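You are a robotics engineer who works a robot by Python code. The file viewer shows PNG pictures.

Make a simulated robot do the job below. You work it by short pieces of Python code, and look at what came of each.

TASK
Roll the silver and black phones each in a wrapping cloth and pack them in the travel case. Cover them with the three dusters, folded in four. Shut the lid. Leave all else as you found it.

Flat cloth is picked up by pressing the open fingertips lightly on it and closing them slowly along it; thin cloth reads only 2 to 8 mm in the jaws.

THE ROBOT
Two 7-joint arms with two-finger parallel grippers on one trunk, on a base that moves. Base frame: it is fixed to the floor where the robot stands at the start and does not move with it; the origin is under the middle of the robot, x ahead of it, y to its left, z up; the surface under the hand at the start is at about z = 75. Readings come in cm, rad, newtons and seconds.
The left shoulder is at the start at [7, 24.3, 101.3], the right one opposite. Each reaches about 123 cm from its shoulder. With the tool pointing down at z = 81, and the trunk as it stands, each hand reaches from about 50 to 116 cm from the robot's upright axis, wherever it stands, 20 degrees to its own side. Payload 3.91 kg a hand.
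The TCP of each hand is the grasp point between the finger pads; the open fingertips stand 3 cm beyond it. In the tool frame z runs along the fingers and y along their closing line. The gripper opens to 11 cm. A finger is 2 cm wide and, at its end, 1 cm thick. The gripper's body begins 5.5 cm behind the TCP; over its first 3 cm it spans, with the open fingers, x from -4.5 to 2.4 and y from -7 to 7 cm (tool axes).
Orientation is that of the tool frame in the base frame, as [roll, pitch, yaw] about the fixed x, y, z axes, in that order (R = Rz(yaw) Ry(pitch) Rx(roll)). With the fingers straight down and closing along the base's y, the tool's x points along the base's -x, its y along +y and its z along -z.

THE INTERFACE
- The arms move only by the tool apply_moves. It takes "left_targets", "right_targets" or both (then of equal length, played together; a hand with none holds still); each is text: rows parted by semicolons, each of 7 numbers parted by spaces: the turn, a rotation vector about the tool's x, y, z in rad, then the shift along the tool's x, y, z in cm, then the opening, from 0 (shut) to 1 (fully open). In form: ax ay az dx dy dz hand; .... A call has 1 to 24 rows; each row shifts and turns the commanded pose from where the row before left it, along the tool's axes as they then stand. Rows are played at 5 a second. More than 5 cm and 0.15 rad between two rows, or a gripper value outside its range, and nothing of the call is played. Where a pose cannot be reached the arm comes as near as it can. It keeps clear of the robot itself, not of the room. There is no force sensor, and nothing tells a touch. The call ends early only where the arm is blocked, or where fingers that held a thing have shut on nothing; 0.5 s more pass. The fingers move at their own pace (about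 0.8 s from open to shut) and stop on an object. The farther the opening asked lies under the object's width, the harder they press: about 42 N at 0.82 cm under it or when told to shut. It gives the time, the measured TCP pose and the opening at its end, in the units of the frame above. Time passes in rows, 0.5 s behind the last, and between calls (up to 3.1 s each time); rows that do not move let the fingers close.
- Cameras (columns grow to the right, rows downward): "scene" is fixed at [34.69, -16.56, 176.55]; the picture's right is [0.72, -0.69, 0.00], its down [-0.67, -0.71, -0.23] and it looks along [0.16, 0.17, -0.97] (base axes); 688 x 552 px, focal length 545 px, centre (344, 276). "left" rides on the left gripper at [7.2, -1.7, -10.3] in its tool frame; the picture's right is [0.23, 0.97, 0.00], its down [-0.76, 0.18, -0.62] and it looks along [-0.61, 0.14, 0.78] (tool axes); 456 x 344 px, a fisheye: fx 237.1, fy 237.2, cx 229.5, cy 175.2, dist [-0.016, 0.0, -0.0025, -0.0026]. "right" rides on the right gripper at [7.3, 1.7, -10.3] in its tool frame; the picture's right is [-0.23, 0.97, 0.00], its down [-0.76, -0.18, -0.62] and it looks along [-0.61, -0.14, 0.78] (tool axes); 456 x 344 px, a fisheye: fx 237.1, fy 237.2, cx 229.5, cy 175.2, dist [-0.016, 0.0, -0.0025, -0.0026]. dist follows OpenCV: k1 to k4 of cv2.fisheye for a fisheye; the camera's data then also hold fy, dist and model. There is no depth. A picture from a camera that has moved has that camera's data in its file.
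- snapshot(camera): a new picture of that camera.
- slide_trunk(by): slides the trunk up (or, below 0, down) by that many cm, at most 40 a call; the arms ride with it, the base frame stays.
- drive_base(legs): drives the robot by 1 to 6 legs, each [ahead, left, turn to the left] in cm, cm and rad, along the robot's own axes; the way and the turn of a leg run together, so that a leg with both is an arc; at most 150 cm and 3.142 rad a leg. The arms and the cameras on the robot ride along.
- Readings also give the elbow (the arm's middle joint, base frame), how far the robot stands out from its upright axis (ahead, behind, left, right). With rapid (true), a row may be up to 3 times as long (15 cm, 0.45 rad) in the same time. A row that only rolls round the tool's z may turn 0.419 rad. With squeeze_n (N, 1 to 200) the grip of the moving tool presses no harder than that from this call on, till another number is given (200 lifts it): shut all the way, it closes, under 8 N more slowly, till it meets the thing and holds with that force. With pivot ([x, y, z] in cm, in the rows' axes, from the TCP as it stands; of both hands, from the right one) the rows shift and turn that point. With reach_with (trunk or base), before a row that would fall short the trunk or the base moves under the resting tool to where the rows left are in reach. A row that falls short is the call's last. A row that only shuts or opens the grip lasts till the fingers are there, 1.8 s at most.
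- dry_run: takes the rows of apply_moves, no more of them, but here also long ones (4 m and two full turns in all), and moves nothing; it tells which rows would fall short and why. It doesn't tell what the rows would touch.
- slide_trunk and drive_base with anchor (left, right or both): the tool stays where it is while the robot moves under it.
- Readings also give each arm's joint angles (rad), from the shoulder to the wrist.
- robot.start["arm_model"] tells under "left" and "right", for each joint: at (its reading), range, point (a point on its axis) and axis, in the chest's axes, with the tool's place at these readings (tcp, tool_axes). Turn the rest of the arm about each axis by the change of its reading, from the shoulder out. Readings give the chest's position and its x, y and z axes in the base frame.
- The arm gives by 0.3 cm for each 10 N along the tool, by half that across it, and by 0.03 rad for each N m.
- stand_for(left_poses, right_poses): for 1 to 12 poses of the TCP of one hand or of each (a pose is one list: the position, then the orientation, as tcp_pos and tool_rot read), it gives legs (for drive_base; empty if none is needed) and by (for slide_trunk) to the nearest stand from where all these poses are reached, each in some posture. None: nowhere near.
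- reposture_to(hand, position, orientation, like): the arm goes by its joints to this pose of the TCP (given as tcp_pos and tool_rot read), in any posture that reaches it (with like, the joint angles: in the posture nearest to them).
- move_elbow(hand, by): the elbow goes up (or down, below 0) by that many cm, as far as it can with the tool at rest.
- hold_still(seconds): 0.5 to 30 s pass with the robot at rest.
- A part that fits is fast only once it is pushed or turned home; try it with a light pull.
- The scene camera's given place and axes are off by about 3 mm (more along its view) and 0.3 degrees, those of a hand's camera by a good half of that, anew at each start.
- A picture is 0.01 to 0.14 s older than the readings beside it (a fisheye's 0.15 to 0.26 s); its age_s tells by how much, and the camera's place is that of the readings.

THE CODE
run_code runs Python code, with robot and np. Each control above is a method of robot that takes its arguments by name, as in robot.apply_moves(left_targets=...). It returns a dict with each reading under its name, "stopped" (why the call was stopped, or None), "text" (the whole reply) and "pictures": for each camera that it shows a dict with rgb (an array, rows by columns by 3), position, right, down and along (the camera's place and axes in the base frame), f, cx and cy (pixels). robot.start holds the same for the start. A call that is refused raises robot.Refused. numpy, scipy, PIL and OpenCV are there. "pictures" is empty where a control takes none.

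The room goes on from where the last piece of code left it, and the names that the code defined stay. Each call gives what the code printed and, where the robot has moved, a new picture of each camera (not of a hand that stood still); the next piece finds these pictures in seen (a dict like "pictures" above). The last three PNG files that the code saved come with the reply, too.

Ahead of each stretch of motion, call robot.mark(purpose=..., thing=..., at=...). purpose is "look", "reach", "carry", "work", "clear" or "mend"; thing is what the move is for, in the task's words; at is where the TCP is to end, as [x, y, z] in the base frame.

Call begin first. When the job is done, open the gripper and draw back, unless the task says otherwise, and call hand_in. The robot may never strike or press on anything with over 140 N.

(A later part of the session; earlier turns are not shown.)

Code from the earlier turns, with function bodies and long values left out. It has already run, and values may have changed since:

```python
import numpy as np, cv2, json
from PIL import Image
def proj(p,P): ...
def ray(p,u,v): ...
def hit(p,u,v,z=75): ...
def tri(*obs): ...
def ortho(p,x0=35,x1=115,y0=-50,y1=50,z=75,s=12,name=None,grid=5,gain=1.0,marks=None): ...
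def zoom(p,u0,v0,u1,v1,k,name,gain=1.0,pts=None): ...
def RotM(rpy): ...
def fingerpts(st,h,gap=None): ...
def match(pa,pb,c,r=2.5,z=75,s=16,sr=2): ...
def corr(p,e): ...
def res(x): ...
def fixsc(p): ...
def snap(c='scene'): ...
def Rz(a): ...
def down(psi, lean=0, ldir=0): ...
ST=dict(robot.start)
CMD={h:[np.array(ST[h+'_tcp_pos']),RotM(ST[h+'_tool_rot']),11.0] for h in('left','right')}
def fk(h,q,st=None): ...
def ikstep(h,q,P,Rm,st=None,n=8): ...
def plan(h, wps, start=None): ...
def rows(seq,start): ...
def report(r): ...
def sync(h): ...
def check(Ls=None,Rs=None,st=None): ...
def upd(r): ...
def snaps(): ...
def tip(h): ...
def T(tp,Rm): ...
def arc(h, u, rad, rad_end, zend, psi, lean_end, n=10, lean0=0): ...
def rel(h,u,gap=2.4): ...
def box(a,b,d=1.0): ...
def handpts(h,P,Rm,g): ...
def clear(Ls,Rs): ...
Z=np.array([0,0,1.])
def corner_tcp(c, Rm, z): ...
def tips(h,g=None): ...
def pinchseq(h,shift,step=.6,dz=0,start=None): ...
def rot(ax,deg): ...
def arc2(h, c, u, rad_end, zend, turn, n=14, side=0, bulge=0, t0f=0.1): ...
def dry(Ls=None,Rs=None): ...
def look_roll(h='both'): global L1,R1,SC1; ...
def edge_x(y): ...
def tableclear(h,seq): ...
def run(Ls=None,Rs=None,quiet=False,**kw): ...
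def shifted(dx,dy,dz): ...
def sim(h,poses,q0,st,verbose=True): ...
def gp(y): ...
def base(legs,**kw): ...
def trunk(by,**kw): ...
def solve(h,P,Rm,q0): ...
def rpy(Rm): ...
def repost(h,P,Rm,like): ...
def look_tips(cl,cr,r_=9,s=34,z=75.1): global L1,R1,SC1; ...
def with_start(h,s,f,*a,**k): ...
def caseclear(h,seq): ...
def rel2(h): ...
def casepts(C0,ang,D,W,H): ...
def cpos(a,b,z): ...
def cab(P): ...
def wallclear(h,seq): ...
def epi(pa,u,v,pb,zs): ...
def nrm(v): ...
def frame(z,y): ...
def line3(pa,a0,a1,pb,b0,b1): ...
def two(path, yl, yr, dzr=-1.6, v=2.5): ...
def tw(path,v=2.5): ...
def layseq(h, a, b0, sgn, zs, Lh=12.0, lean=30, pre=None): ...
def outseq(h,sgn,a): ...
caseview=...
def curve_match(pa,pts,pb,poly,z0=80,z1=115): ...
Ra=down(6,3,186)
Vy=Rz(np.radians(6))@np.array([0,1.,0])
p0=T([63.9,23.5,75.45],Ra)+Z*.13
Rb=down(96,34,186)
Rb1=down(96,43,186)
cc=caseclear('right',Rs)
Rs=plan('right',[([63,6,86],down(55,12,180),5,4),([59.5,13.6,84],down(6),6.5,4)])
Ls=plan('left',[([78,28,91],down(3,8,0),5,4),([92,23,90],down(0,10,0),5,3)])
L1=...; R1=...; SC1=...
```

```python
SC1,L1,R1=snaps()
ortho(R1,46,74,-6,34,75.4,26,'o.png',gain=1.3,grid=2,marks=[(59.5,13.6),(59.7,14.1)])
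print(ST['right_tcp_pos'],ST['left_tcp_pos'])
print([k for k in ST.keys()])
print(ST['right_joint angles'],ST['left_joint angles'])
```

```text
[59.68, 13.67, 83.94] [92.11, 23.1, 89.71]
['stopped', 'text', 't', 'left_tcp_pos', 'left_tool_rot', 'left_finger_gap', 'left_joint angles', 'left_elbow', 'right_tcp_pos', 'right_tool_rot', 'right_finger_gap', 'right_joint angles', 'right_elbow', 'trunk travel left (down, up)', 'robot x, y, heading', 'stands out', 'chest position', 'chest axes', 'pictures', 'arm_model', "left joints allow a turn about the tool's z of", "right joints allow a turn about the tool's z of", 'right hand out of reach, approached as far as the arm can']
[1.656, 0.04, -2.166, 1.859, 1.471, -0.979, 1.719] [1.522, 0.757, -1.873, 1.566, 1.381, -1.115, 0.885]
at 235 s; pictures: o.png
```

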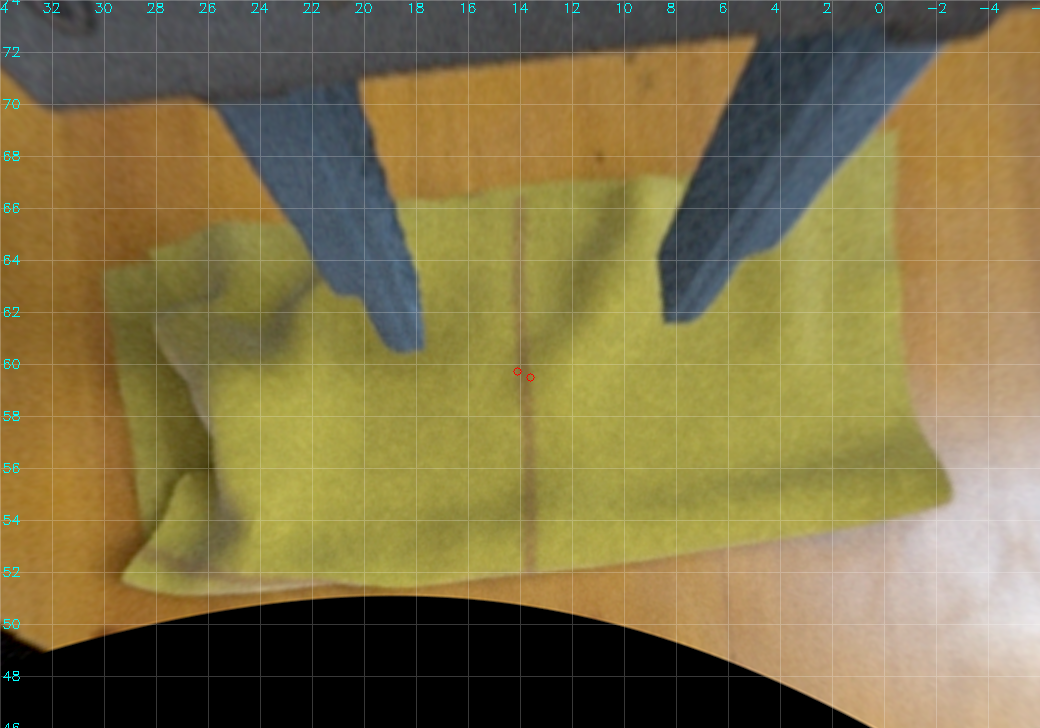

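```python
robot.mark(purpose='reach',thing='yellow duster (middle line, for the second fold)',at=[59.5,13.9,78.1])
Rs=plan('right',[((59.5,13.9,79.6),down(5),6.4,2.5),((59.5,13.9,78.1),None,6.4,.8,2),(None,None,None,1,1)])
Rs+=pinchseq('right',[0,0,0],step=.7,start=Rs[-1])
r=run(None,Rs,squeeze_n=30)
SC1,L1,R1=snaps()
zoom(R1,0,0,456,344,2,'r.png',1.3)
ortho(SC1,45,80,-8,36,75.3,20,'o.png',gain=1.3)
```

```text
t 239.8 stop None
 l [92.09, 23.13, 89.72] err [ 0.09  0.13 -0.28] 0.006 gap 4.84 q [1.52, 0.76, -1.87, 1.57, 1.38, -1.12, 0.88] elb [52.8, 54.6, 126.0]
 r [59.63, 14.03, 78.21] err [0.13 0.13 0.11] 0.005 gap 0.31 q [1.59, 0.01, -2.22, 1.79, 1.42, -0.94, 1.74] elb [65.3, -25.9, 127.8]
at 240 s; pictures: scene, right, r.png, o.png
```

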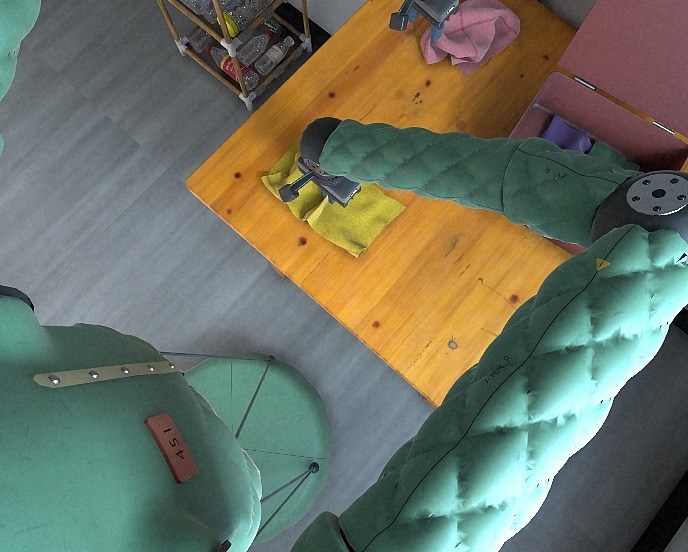

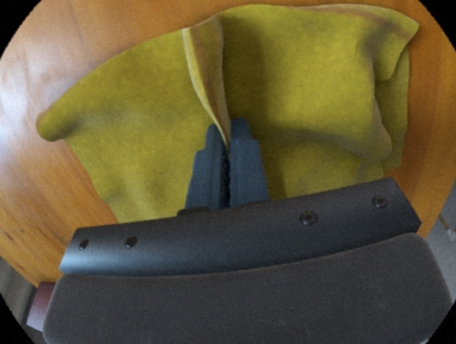

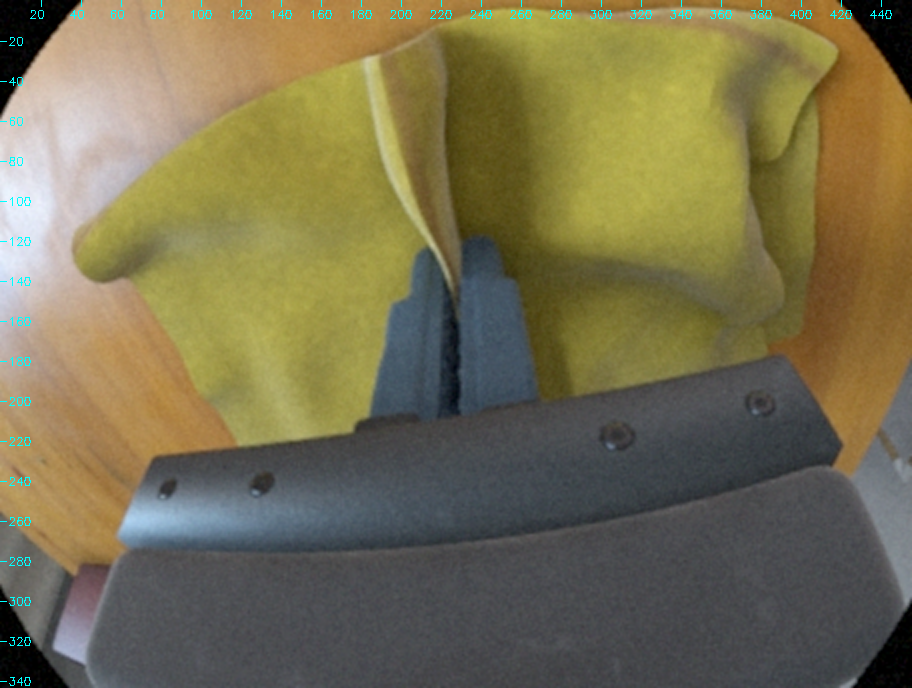

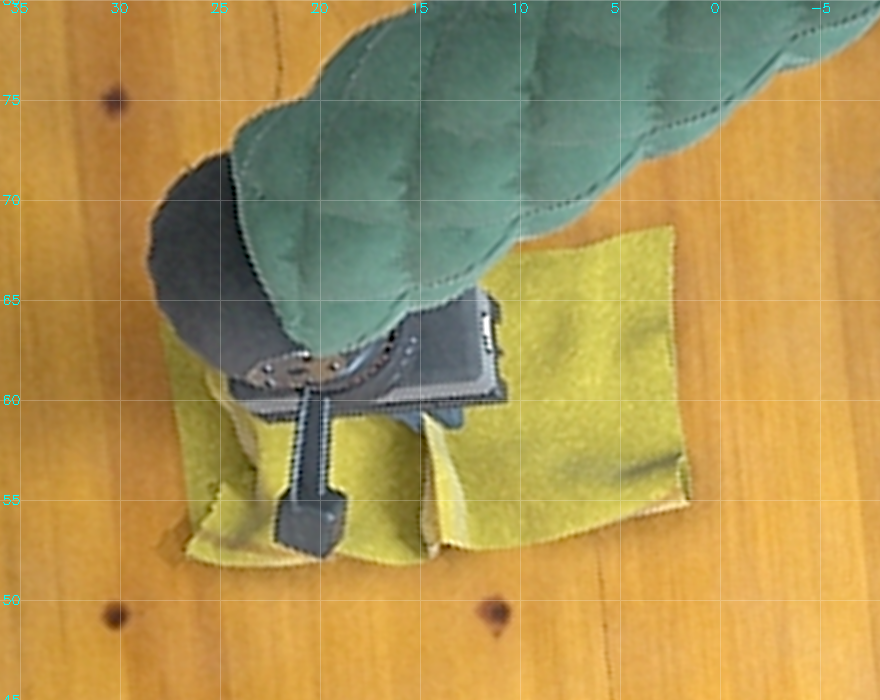

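```python
robot.mark(purpose='carry',thing='yellow duster',at=list(np.round(cpos(15.2,25.4,95),1)))
Rs=plan('right',[((59.5,13.9,84),None,0,1.5),((60,13.5,94),None,0,2.2)])
r=run(None,Rs)
SC1,L1,R1=snaps()
zoom(R1,0,0,456,344,2,'r.png',1.3)
zoom(SC1,240,80,440,280,4,'s.png',1.3)
```

```text
t 242.2 stop None
 l [92.1, 23.15, 89.7] err [ 0.1   0.15 -0.3 ] 0.006 gap 4.84 q [1.52, 0.76, -1.87, 1.57, 1.38, -1.12, 0.88] elb [52.8, 54.7, 126.01]
 r [60.16, 13.63, 93.99] err [ 0.16  0.13 -0.01] 0.004 gap 0.31 q [1.78, 0.09, -2.07, 1.93, 1.59, -1.05, 1.7] elb [64.5, -29.9, 138.4]
at 243 s; pictures: scene, right, r.png, s.png
```

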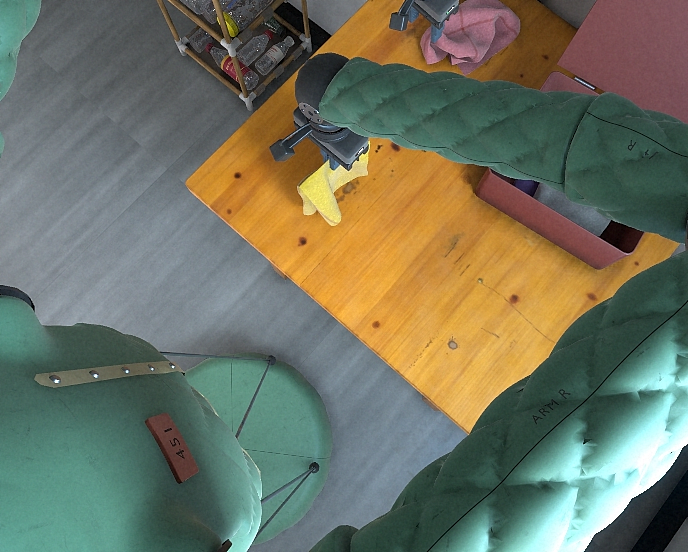

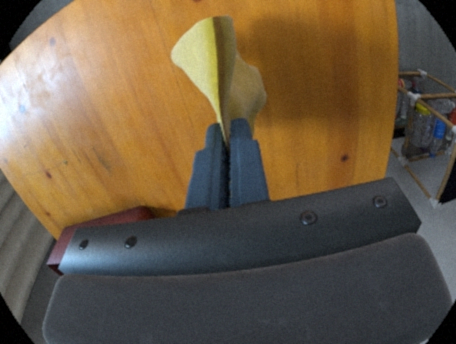

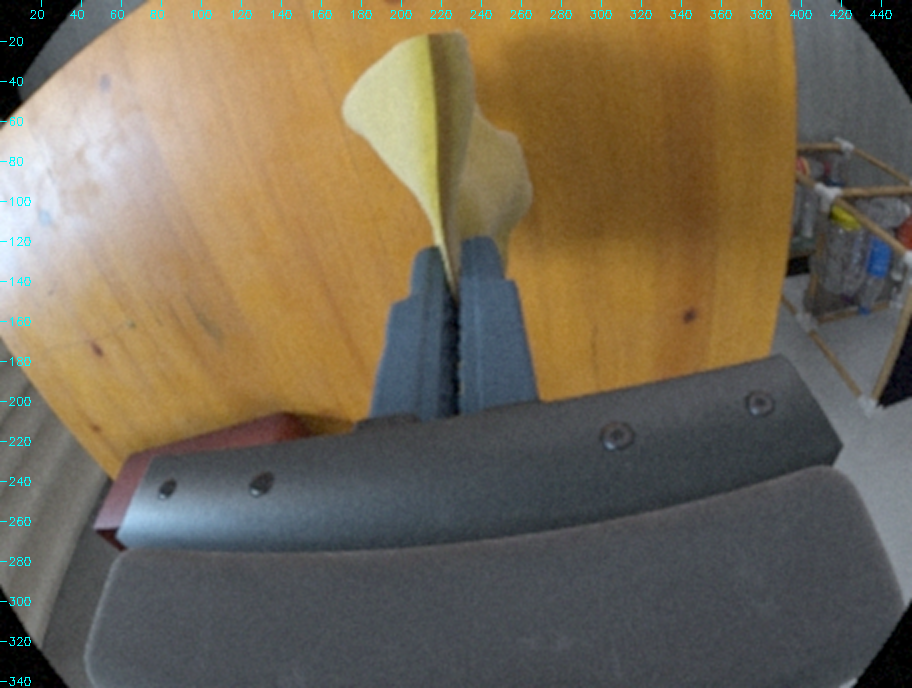

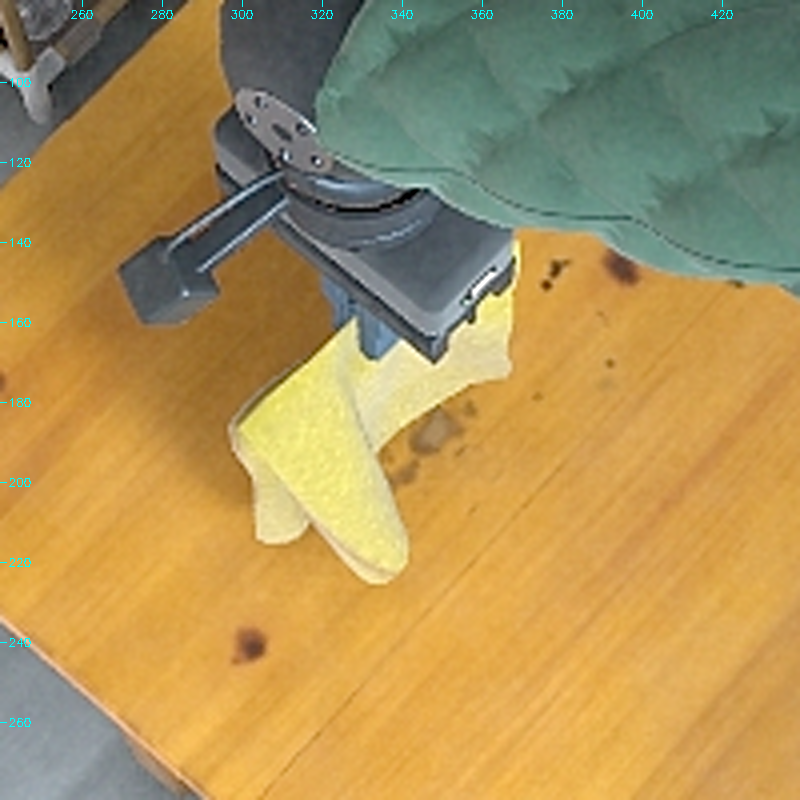

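```python
Rs=layseq('right',15.0,25.4,-1,78.2,pre=[((70,-2,103.5),down(12.1),0,4),(cpos(11,22,103),None,0,4)])
print(len(Rs),wallclear('right',Rs));clear(None,Rs);check(None,Rs);ok=dry(None,Rs)
print(np.round([s[0] for s in Rs],1))
```

```text
31 2.08
hand-hand 13.5 at 2 of 31 min z [86.87 79.62]
right 31 margin [1.08 0.51 0.24 0.55 1.02 0.72 1.39] end [ 1.6   0.1  -2.32  1.1   1.56 -1.28  0.83] elbow [ 66. -31. 128.]
every row is in reach
[[ 61.7  10.9  95.6]
 [ 63.3   8.3  97.2]
 [ 65.    5.8  98.8]
 [ 66.7   3.2 100.3]
 [ 68.3   0.6 101.9]
 [ 70.   -2.  103.5]
 [ 72.9  -4.4 103.4]
 [ 75.7  -6.8 103.4]
 [ 78.6  -9.2 103.3]
 [ 81.4 -11.6 103.3]
 [ 84.3 -13.9 103.2]
 [ 87.1 -16.3 103.2]
 [ 90.  -18.7 103.1]
 [ 92.8 -21.1 103.1]
 [ 95.7 -23.5 103. ]
 [ 97.2 -24.3 100.7]
 [ 98.7 -25.2  98.5]
 [100.3 -26.   96.2]
 [100.3 -26.   94.6]
 [100.3 -26.   93. ]
 [100.  -24.6  92.3]
 [ 99.7 -23.1  91.5]
 [ 99.4 -21.7  90.8]
 [ 99.1 -20.3  89.7]
 [ 98.8 -18.9  88.7]
 [ 98.5 -17.6  87.7]
 [ 98.2 -16.2  86.7]
 [ 98.  -15.1  85.7]
 [ 97.7 -14.   84.7]
 [ 97.5 -13.   83.8]
 [ 97.3 -11.9  82.8]]
at 243 s; pictures: scene
```

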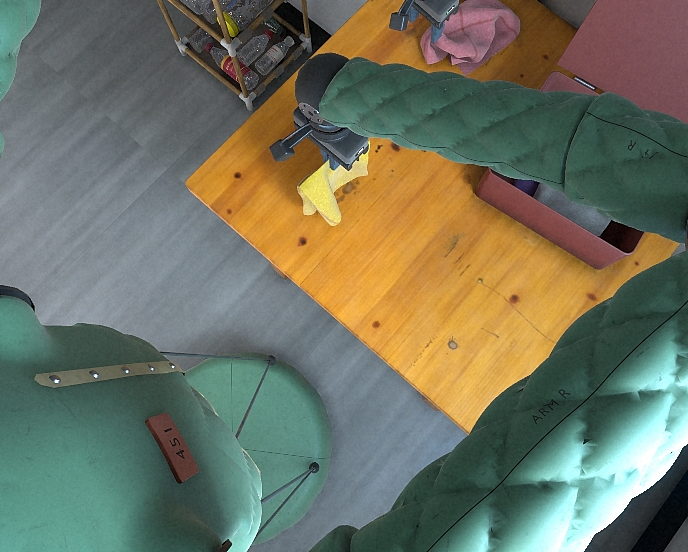

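```python
print(tri((SC1,336,222),(R1,172,53)))
print(tri((SC1,298,187),(R1,214,17)))
print(tri((SC1,308,214),(R1,232,18)))
for z in (78,79,80,81,82): print(z,hit(SC1,336,222,z).round(1),hit(SC1,366,173,z).round(1),hit(SC1,308,214,z).round(1),hit(R1,172,53,z).round(1))
```

```text
(array([55.54452661,  8.2939413 , 80.11718547]), [np.float64(0.11), np.float64(0.11)])
(array([52.64411657, 13.84469138, 92.25991742]), [np.float64(0.03), np.float64(0.03)])
(array([53.33368068, 14.53915049, 75.94792009]), [np.float64(0.48), np.float64(0.48)])
78 [56.1  8.8 78. ] [67.2 12.1 78. ] [53.4 13.7 78. ] [55.7  7.8 78. ]
79 [55.9  8.6 79. ] [66.8 11.8 79. ] [53.2 13.3 79. ] [55.6  8.  79. ]
80 [55.7  8.3 80. ] [66.5 11.5 80. ] [53. 13. 80.] [55.5  8.3 80. ]
81 [55.5  8.  81. ] [66.2 11.2 81. ] [52.8 12.7 81. ] [55.3  8.5 81. ]
82 [55.2  7.8 82. ] [65.8 10.9 82. ] [52.6 12.4 82. ] [55.2  8.8 82. ]
at 243 s; pictures: none, as the robot has not moved
```

```python
a=15.0;zs=78.2;Lh=12.0;sgn=-1;ld=12.1-90;b0=25.2
w=[(22.0,96.0,0,3),(24.6,92.6,0,2),(b0,zs+Lh-.2,0,1.5),(b0+sgn*4,zs+Lh-2.4,8,1.8),(b0+sgn*9,zs+Lh*.47,20,2),(b0+sgn*(Lh+.9),zs+2.0,30,1.6)]
o=[((70,-1,103.5),down(12.1),0,4),(cpos(9,19.5,104),None,0,4),(cpos(14.5,21.8,103.3),None,0,2.5)]
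for b,z,le,v in w:
    Rm=down(12.1,le,ld);o.append((T(cpos(a,b,z),Rm),Rm,0,v))
Rs=plan('right',o)
wc=wallclear('right',Rs);print(len(Rs),wc);ok=dry(None,Rs)
if ok and wc>1:
    r=run(None,Rs)
    SC1,L1,R1=snaps()
    zoom(R1,0,0,456,344,2,'r.png',1.5)
    Image.fromarray(caseview(R1,79)).save('c.png')
```

```text
35 1.89
every row is in reach
t 251.5 stop None
 l [92.11, 23.14, 89.69] err [ 0.11  0.14 -0.31] 0.006 gap 4.84 q [1.52, 0.76, -1.87, 1.57, 1.38, -1.11, 0.89] elb [52.7, 54.8, 126.2]
 r [97.39, -11.58, 82.74] err [ 0.16  0.14 -0.06] 0.005 gap 0.31 q [1.55, 0.16, -2.19, 1.13, 1.44, -1.37, 0.85] elb [65.0, -33.9, 126.1]
at 253 s; pictures: scene, right, r.png, c.png
```

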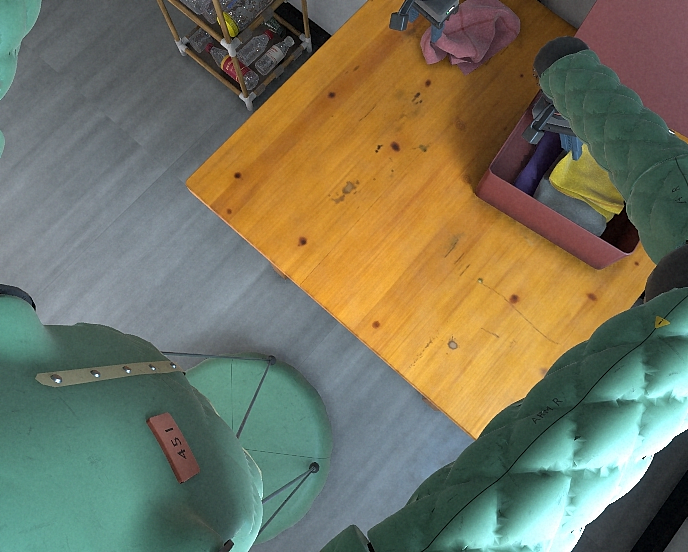

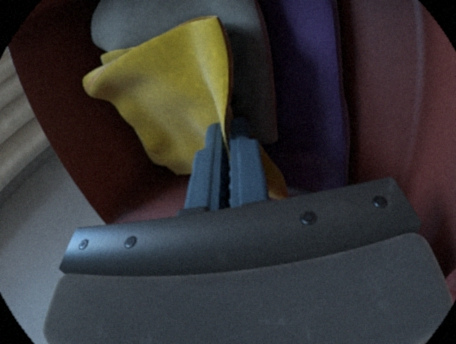

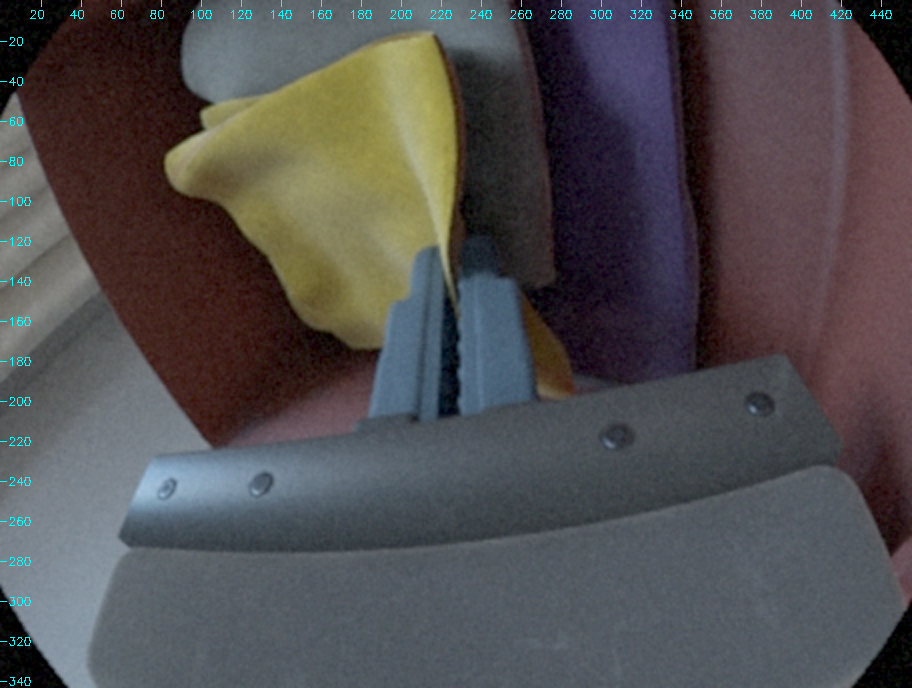

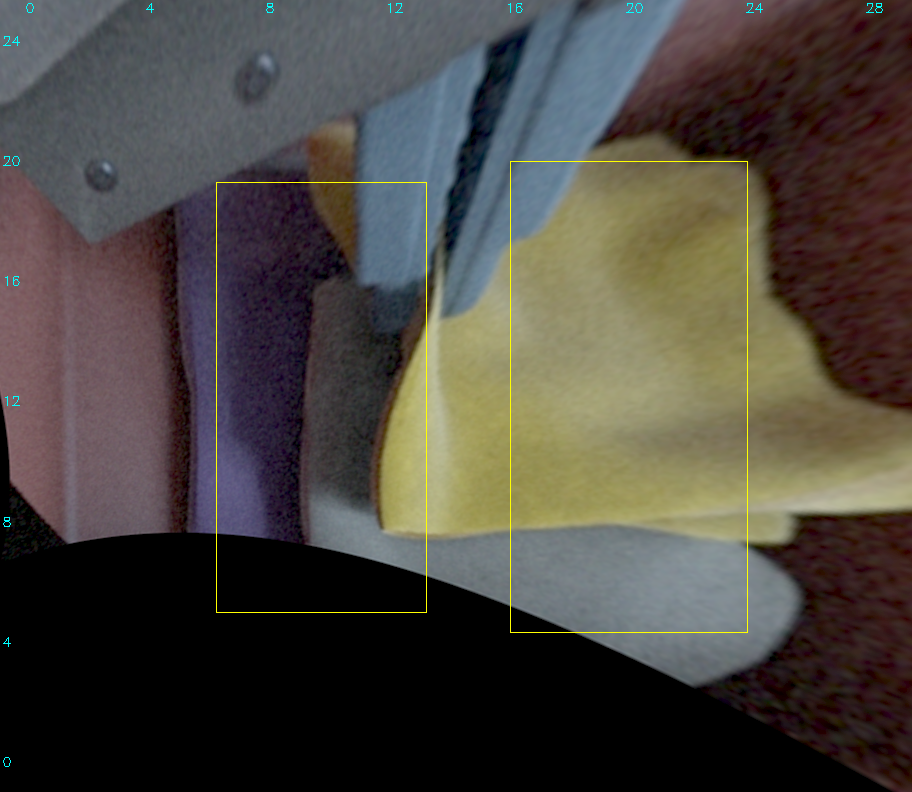

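```python
zoom(SC1,500,110,660,270,6,'s.png',1.6)
zoom(R1,60,0,300,200,4,'r.png',1.8)
```

```text
at 253 s; pictures: s.png, r.png
```

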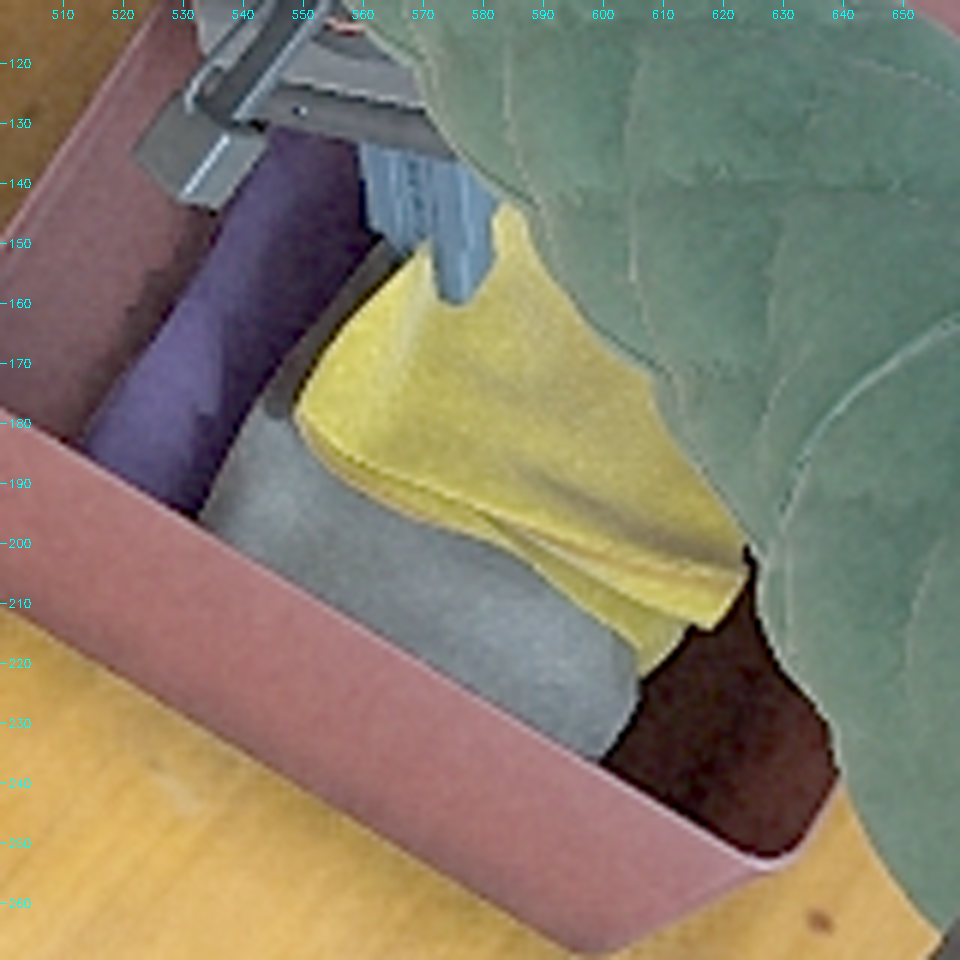

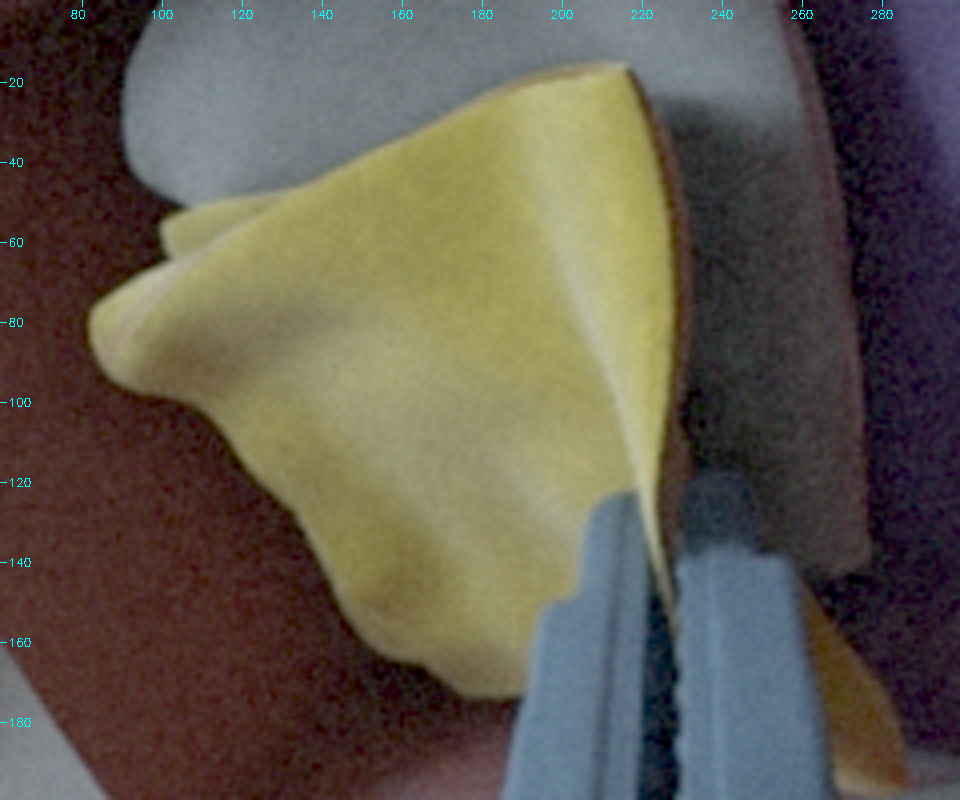

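```python
for o in [((SC1,618,214),(R1,82,79)),((SC1,624,204),(R1,90,96)),((SC1,606,221),(R1,100,56)),((SC1,549,178),(R1,216,16))]:
    X,e=tri(*o);print(cab(X).round(1),e)
```

```text
[ 8.5 24.5 81.9] [np.float64(0.13), np.float64(0.13)]
[10.5 24.4 82. ] [np.float64(0.12), np.float64(0.12)]
[ 7.3 23.9 79.6] [np.float64(0.14), np.float64(0.14)]
[ 7.8 10.6 80.9] [np.float64(0.13), np.float64(0.13)]
at 253 s; pictures: none, as the robot has not moved
```

```python
zoom(SC1,405,0,535,90,7,'s.png',1.3)
zoom(L1,125,65,265,215,6,'l.png',1.7)
a=ortho(SC1,90,120,8,32,75.2,30,None,gain=1.3,grid=2);b=ortho(L1,90,120,8,32,75.2,30,None,gain=1.7,grid=2)
Image.fromarray(np.hstack([a,b])).save('o.png')
```

```text
at 253 s; pictures: s.png, l.png, o.png
```

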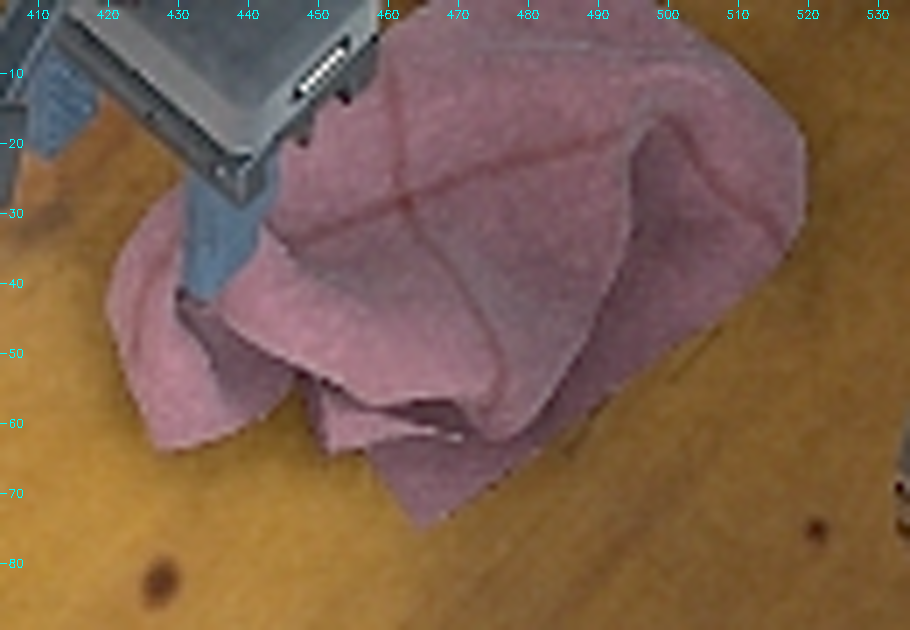

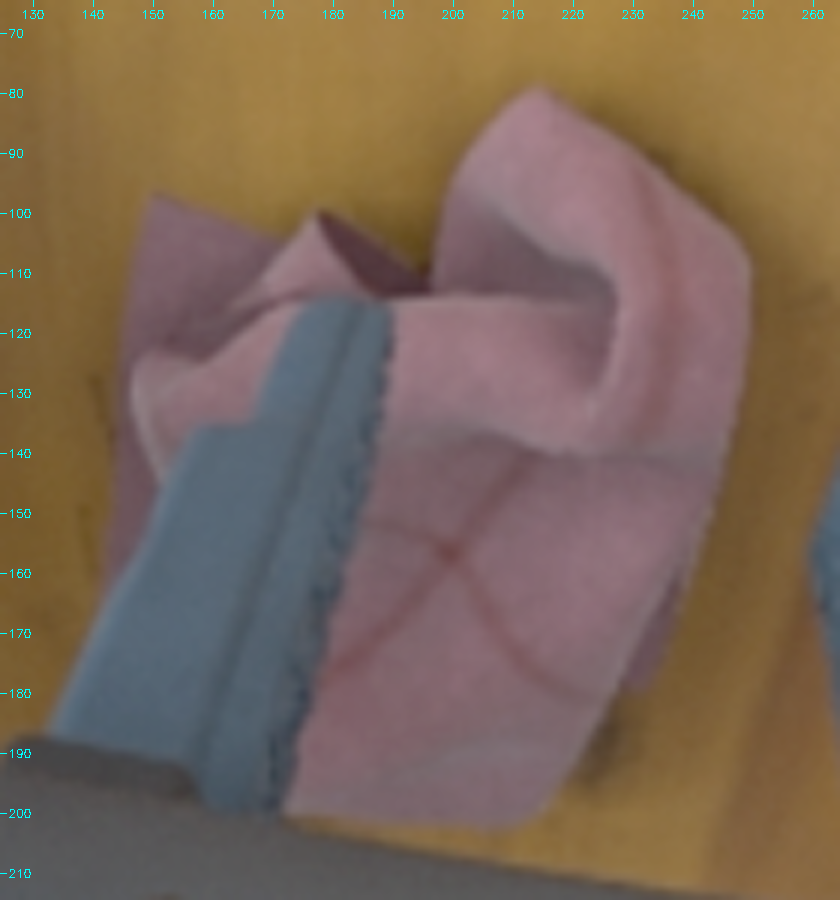

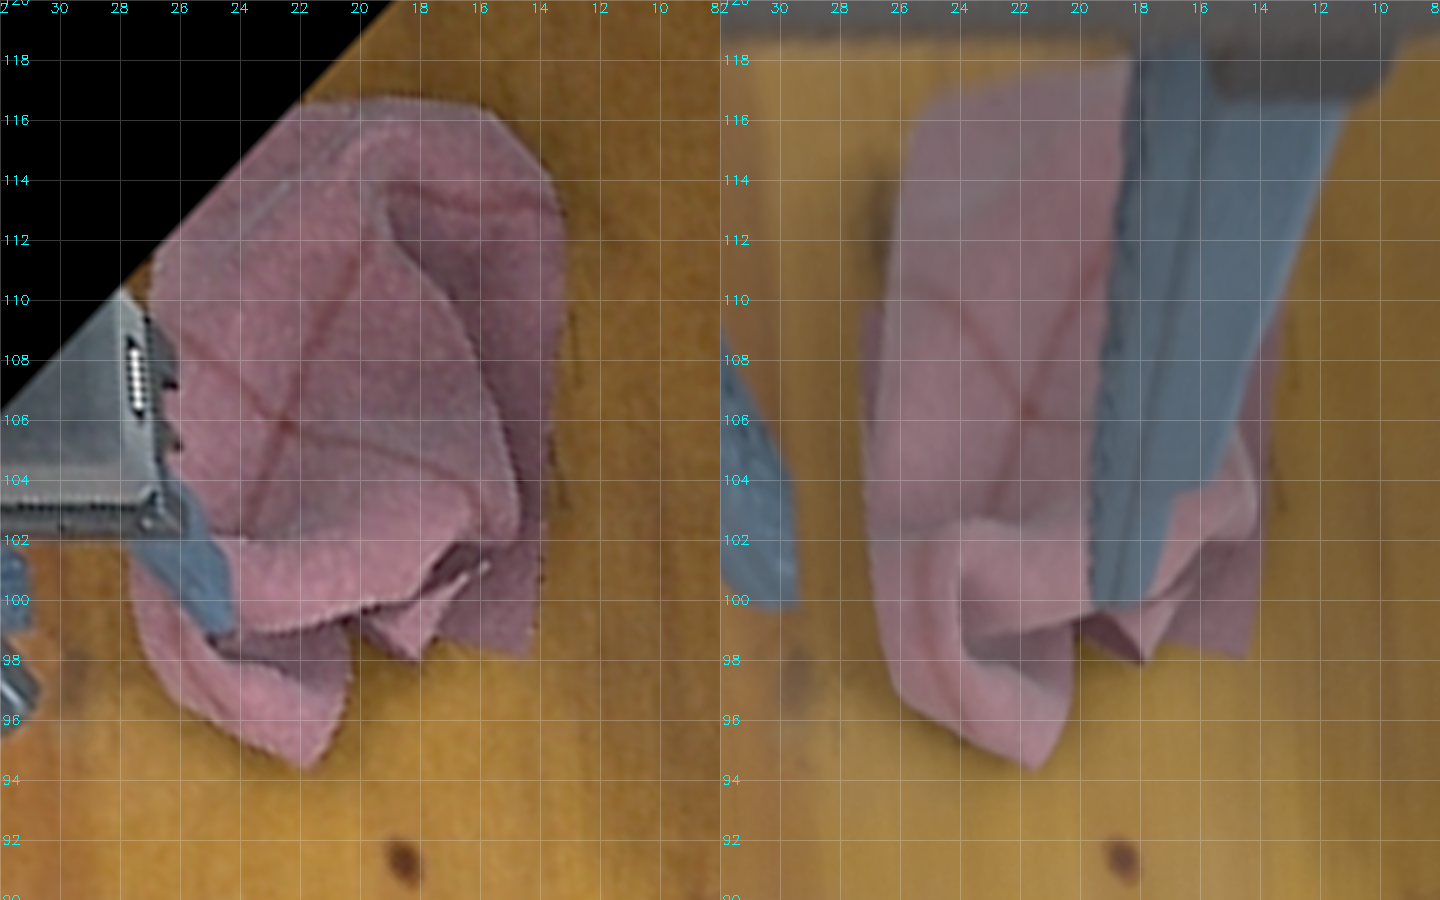

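```python
Rs=outseq('right',-1,9)
Rl=down(0,12,0)
Ls=plan('left',[(T((99.5,17.5,82),Rl),Rl,7,1.2,len(Rs))])
print(len(Rs),len(Ls),wallclear('right',Rs),caseclear('left',Ls));clear(Ls,Rs);ok=dry(Ls,Rs)
print(np.round([s[0] for s in Rs],1))
```

```text
9 9 1.11 12.19
hand-hand 9.9 at 3 of 9 min z [81.79 79.5 ]
every row is in reach
[[ 97.2 -11.7  83. ]
 [ 97.2 -11.7  83.2]
 [ 97.  -10.6  84.1]
 [ 96.8  -9.6  85. ]
 [ 96.7  -9.4  87.5]
 [ 96.7  -9.2  90. ]
 [ 95.2 -11.6  92. ]
 [ 93.6 -13.9  94. ]
 [ 92.1 -16.3  96. ]]
at 253 s; pictures: scene
```

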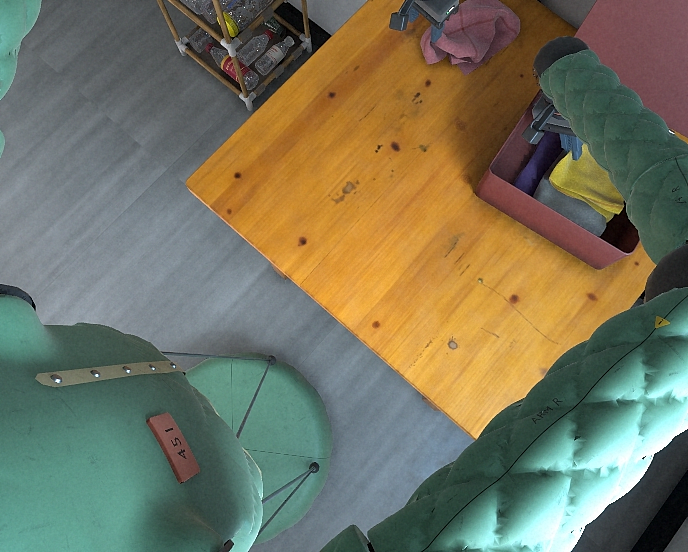

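```python
Ls=plan('left',[(None,None,None,1,4),(T((99.5,17.5,82),Rl),Rl,7,2,5)])
clear(Ls,Rs)
robot.mark(purpose='clear',thing='yellow duster',at=list(np.round(Rs[-1][0],1)))
r=run(Ls,Rs)
SC1,L1,R1=snaps()
Image.fromarray(caseview(R1,79.5)).save('c.png')
zoom(L1,100,0,340,180,4,'l.png',1.7)
zoom(R1,0,0,456,344,2,'r.png',1.5)
```

```text
hand-hand 12.1 at 3 of 10 min z [81.79 79.5 ]
t 255.2 stop None
 l [98.99, 17.54, 84.6] err [ 0.11  0.04 -0.33] 0.007 gap 7.0 q [1.45, 0.59, -1.86, 1.34, 1.38, -1.05, 0.84] elb [57.8, 47.0, 122.5]
 r [92.24, -16.17, 95.94] err [ 0.16  0.13 -0.06] 0.006 gap 5.02 q [1.66, 0.52, -1.95, 1.49, 1.66, -1.24, 0.72] elb [59.7, -52.2, 131.8]
at 255 s; pictures: scene, right, left, c.png, l.png, r.png
```

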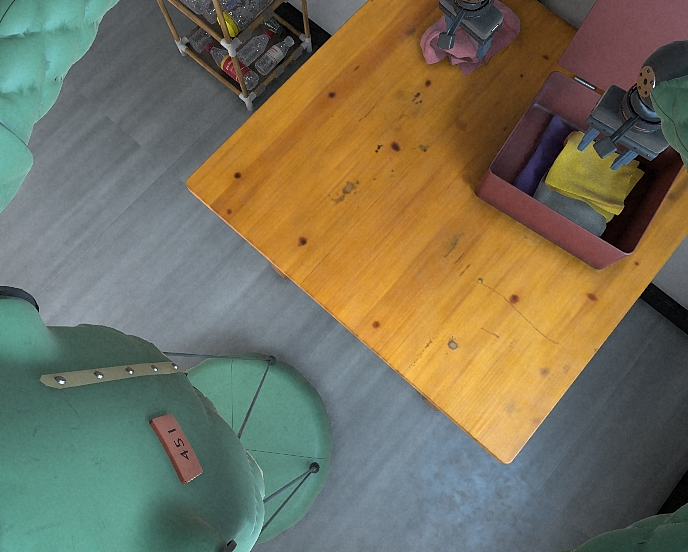

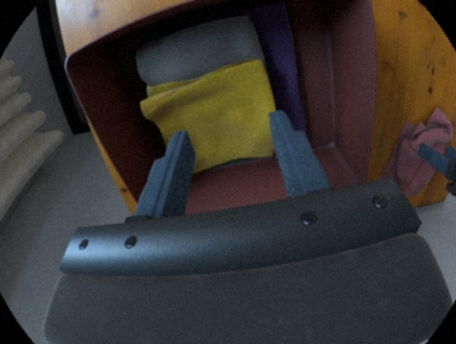

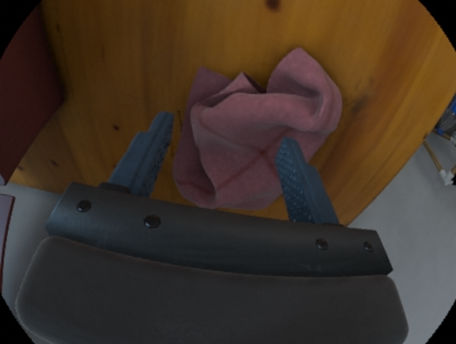

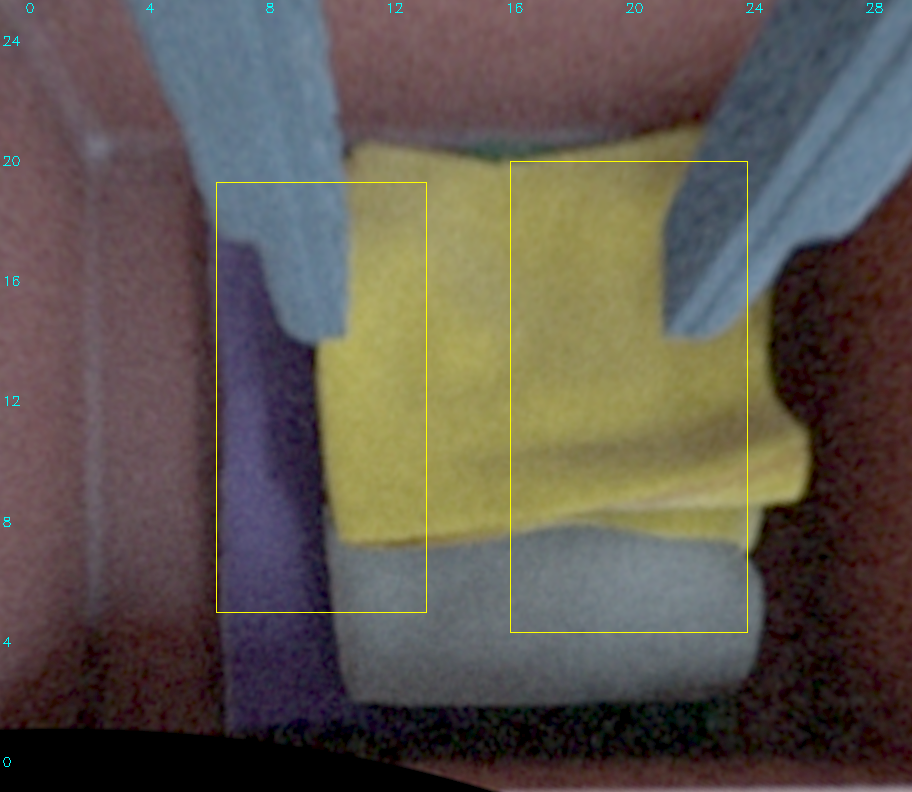

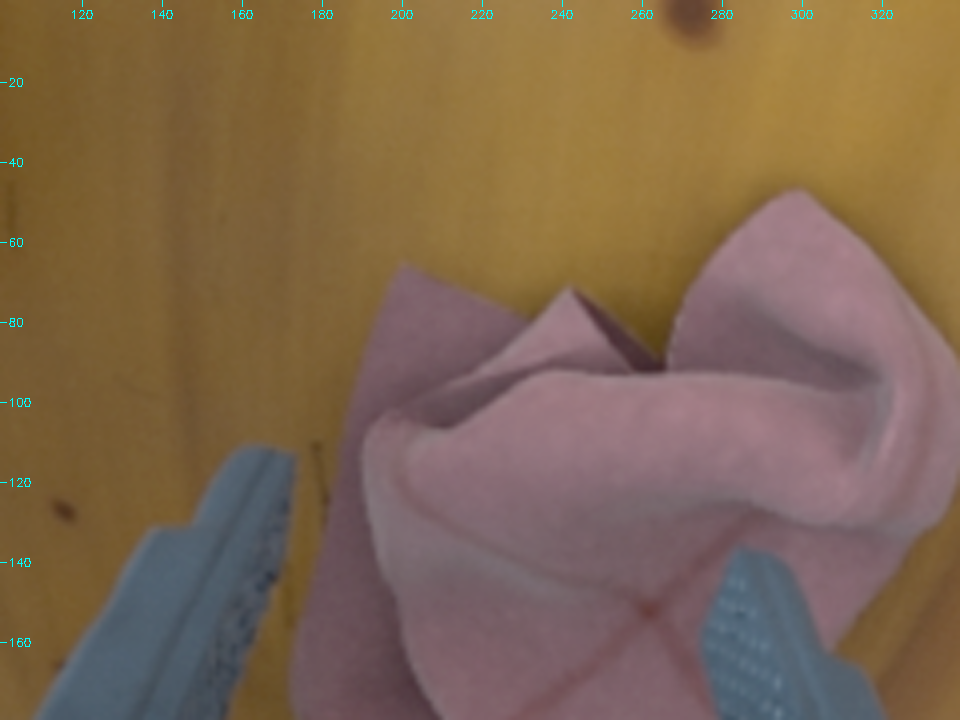

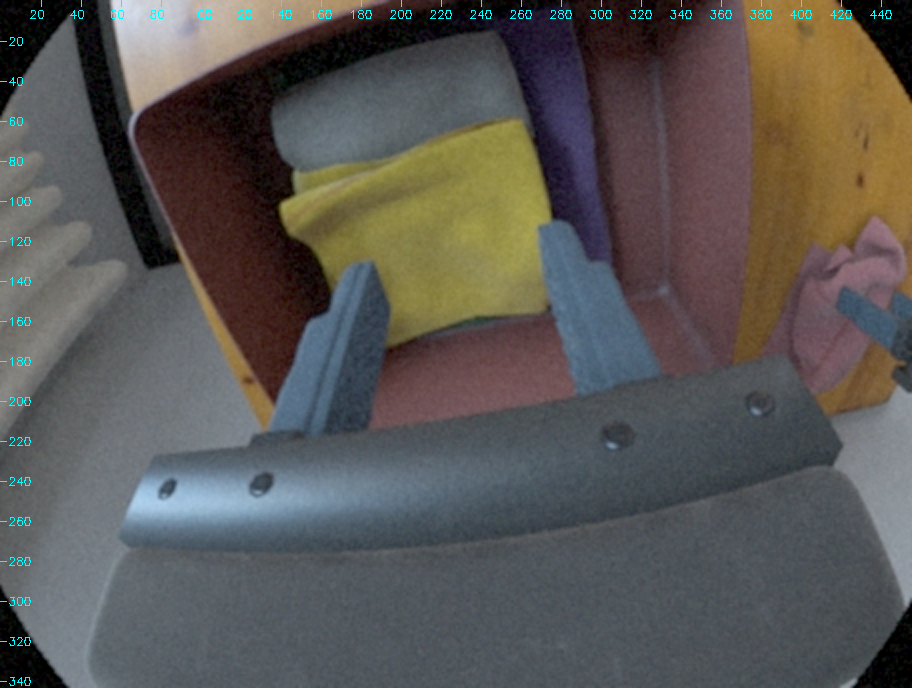

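```python
def avg(cam,n=6):
    ps=[snap(cam) for i in range(n)];p=dict(ps[0]);p['rgb']=np.mean([q['rgb'].astype(float) for q in ps],0).round().astype(np.uint8);return p
PK1=avg('left');PKS=avg('scene');PKR=avg('right')
zoom(PK1,170,40,290,140,8,'l.png',1.9)
zoom(PKS,415,20,515,85,9,'s.png',1.4)
zoom(PKR,375,95,456,205,8,'r.png',1.9)
```

```text
at 255 s; pictures: l.png, s.png, r.png
```

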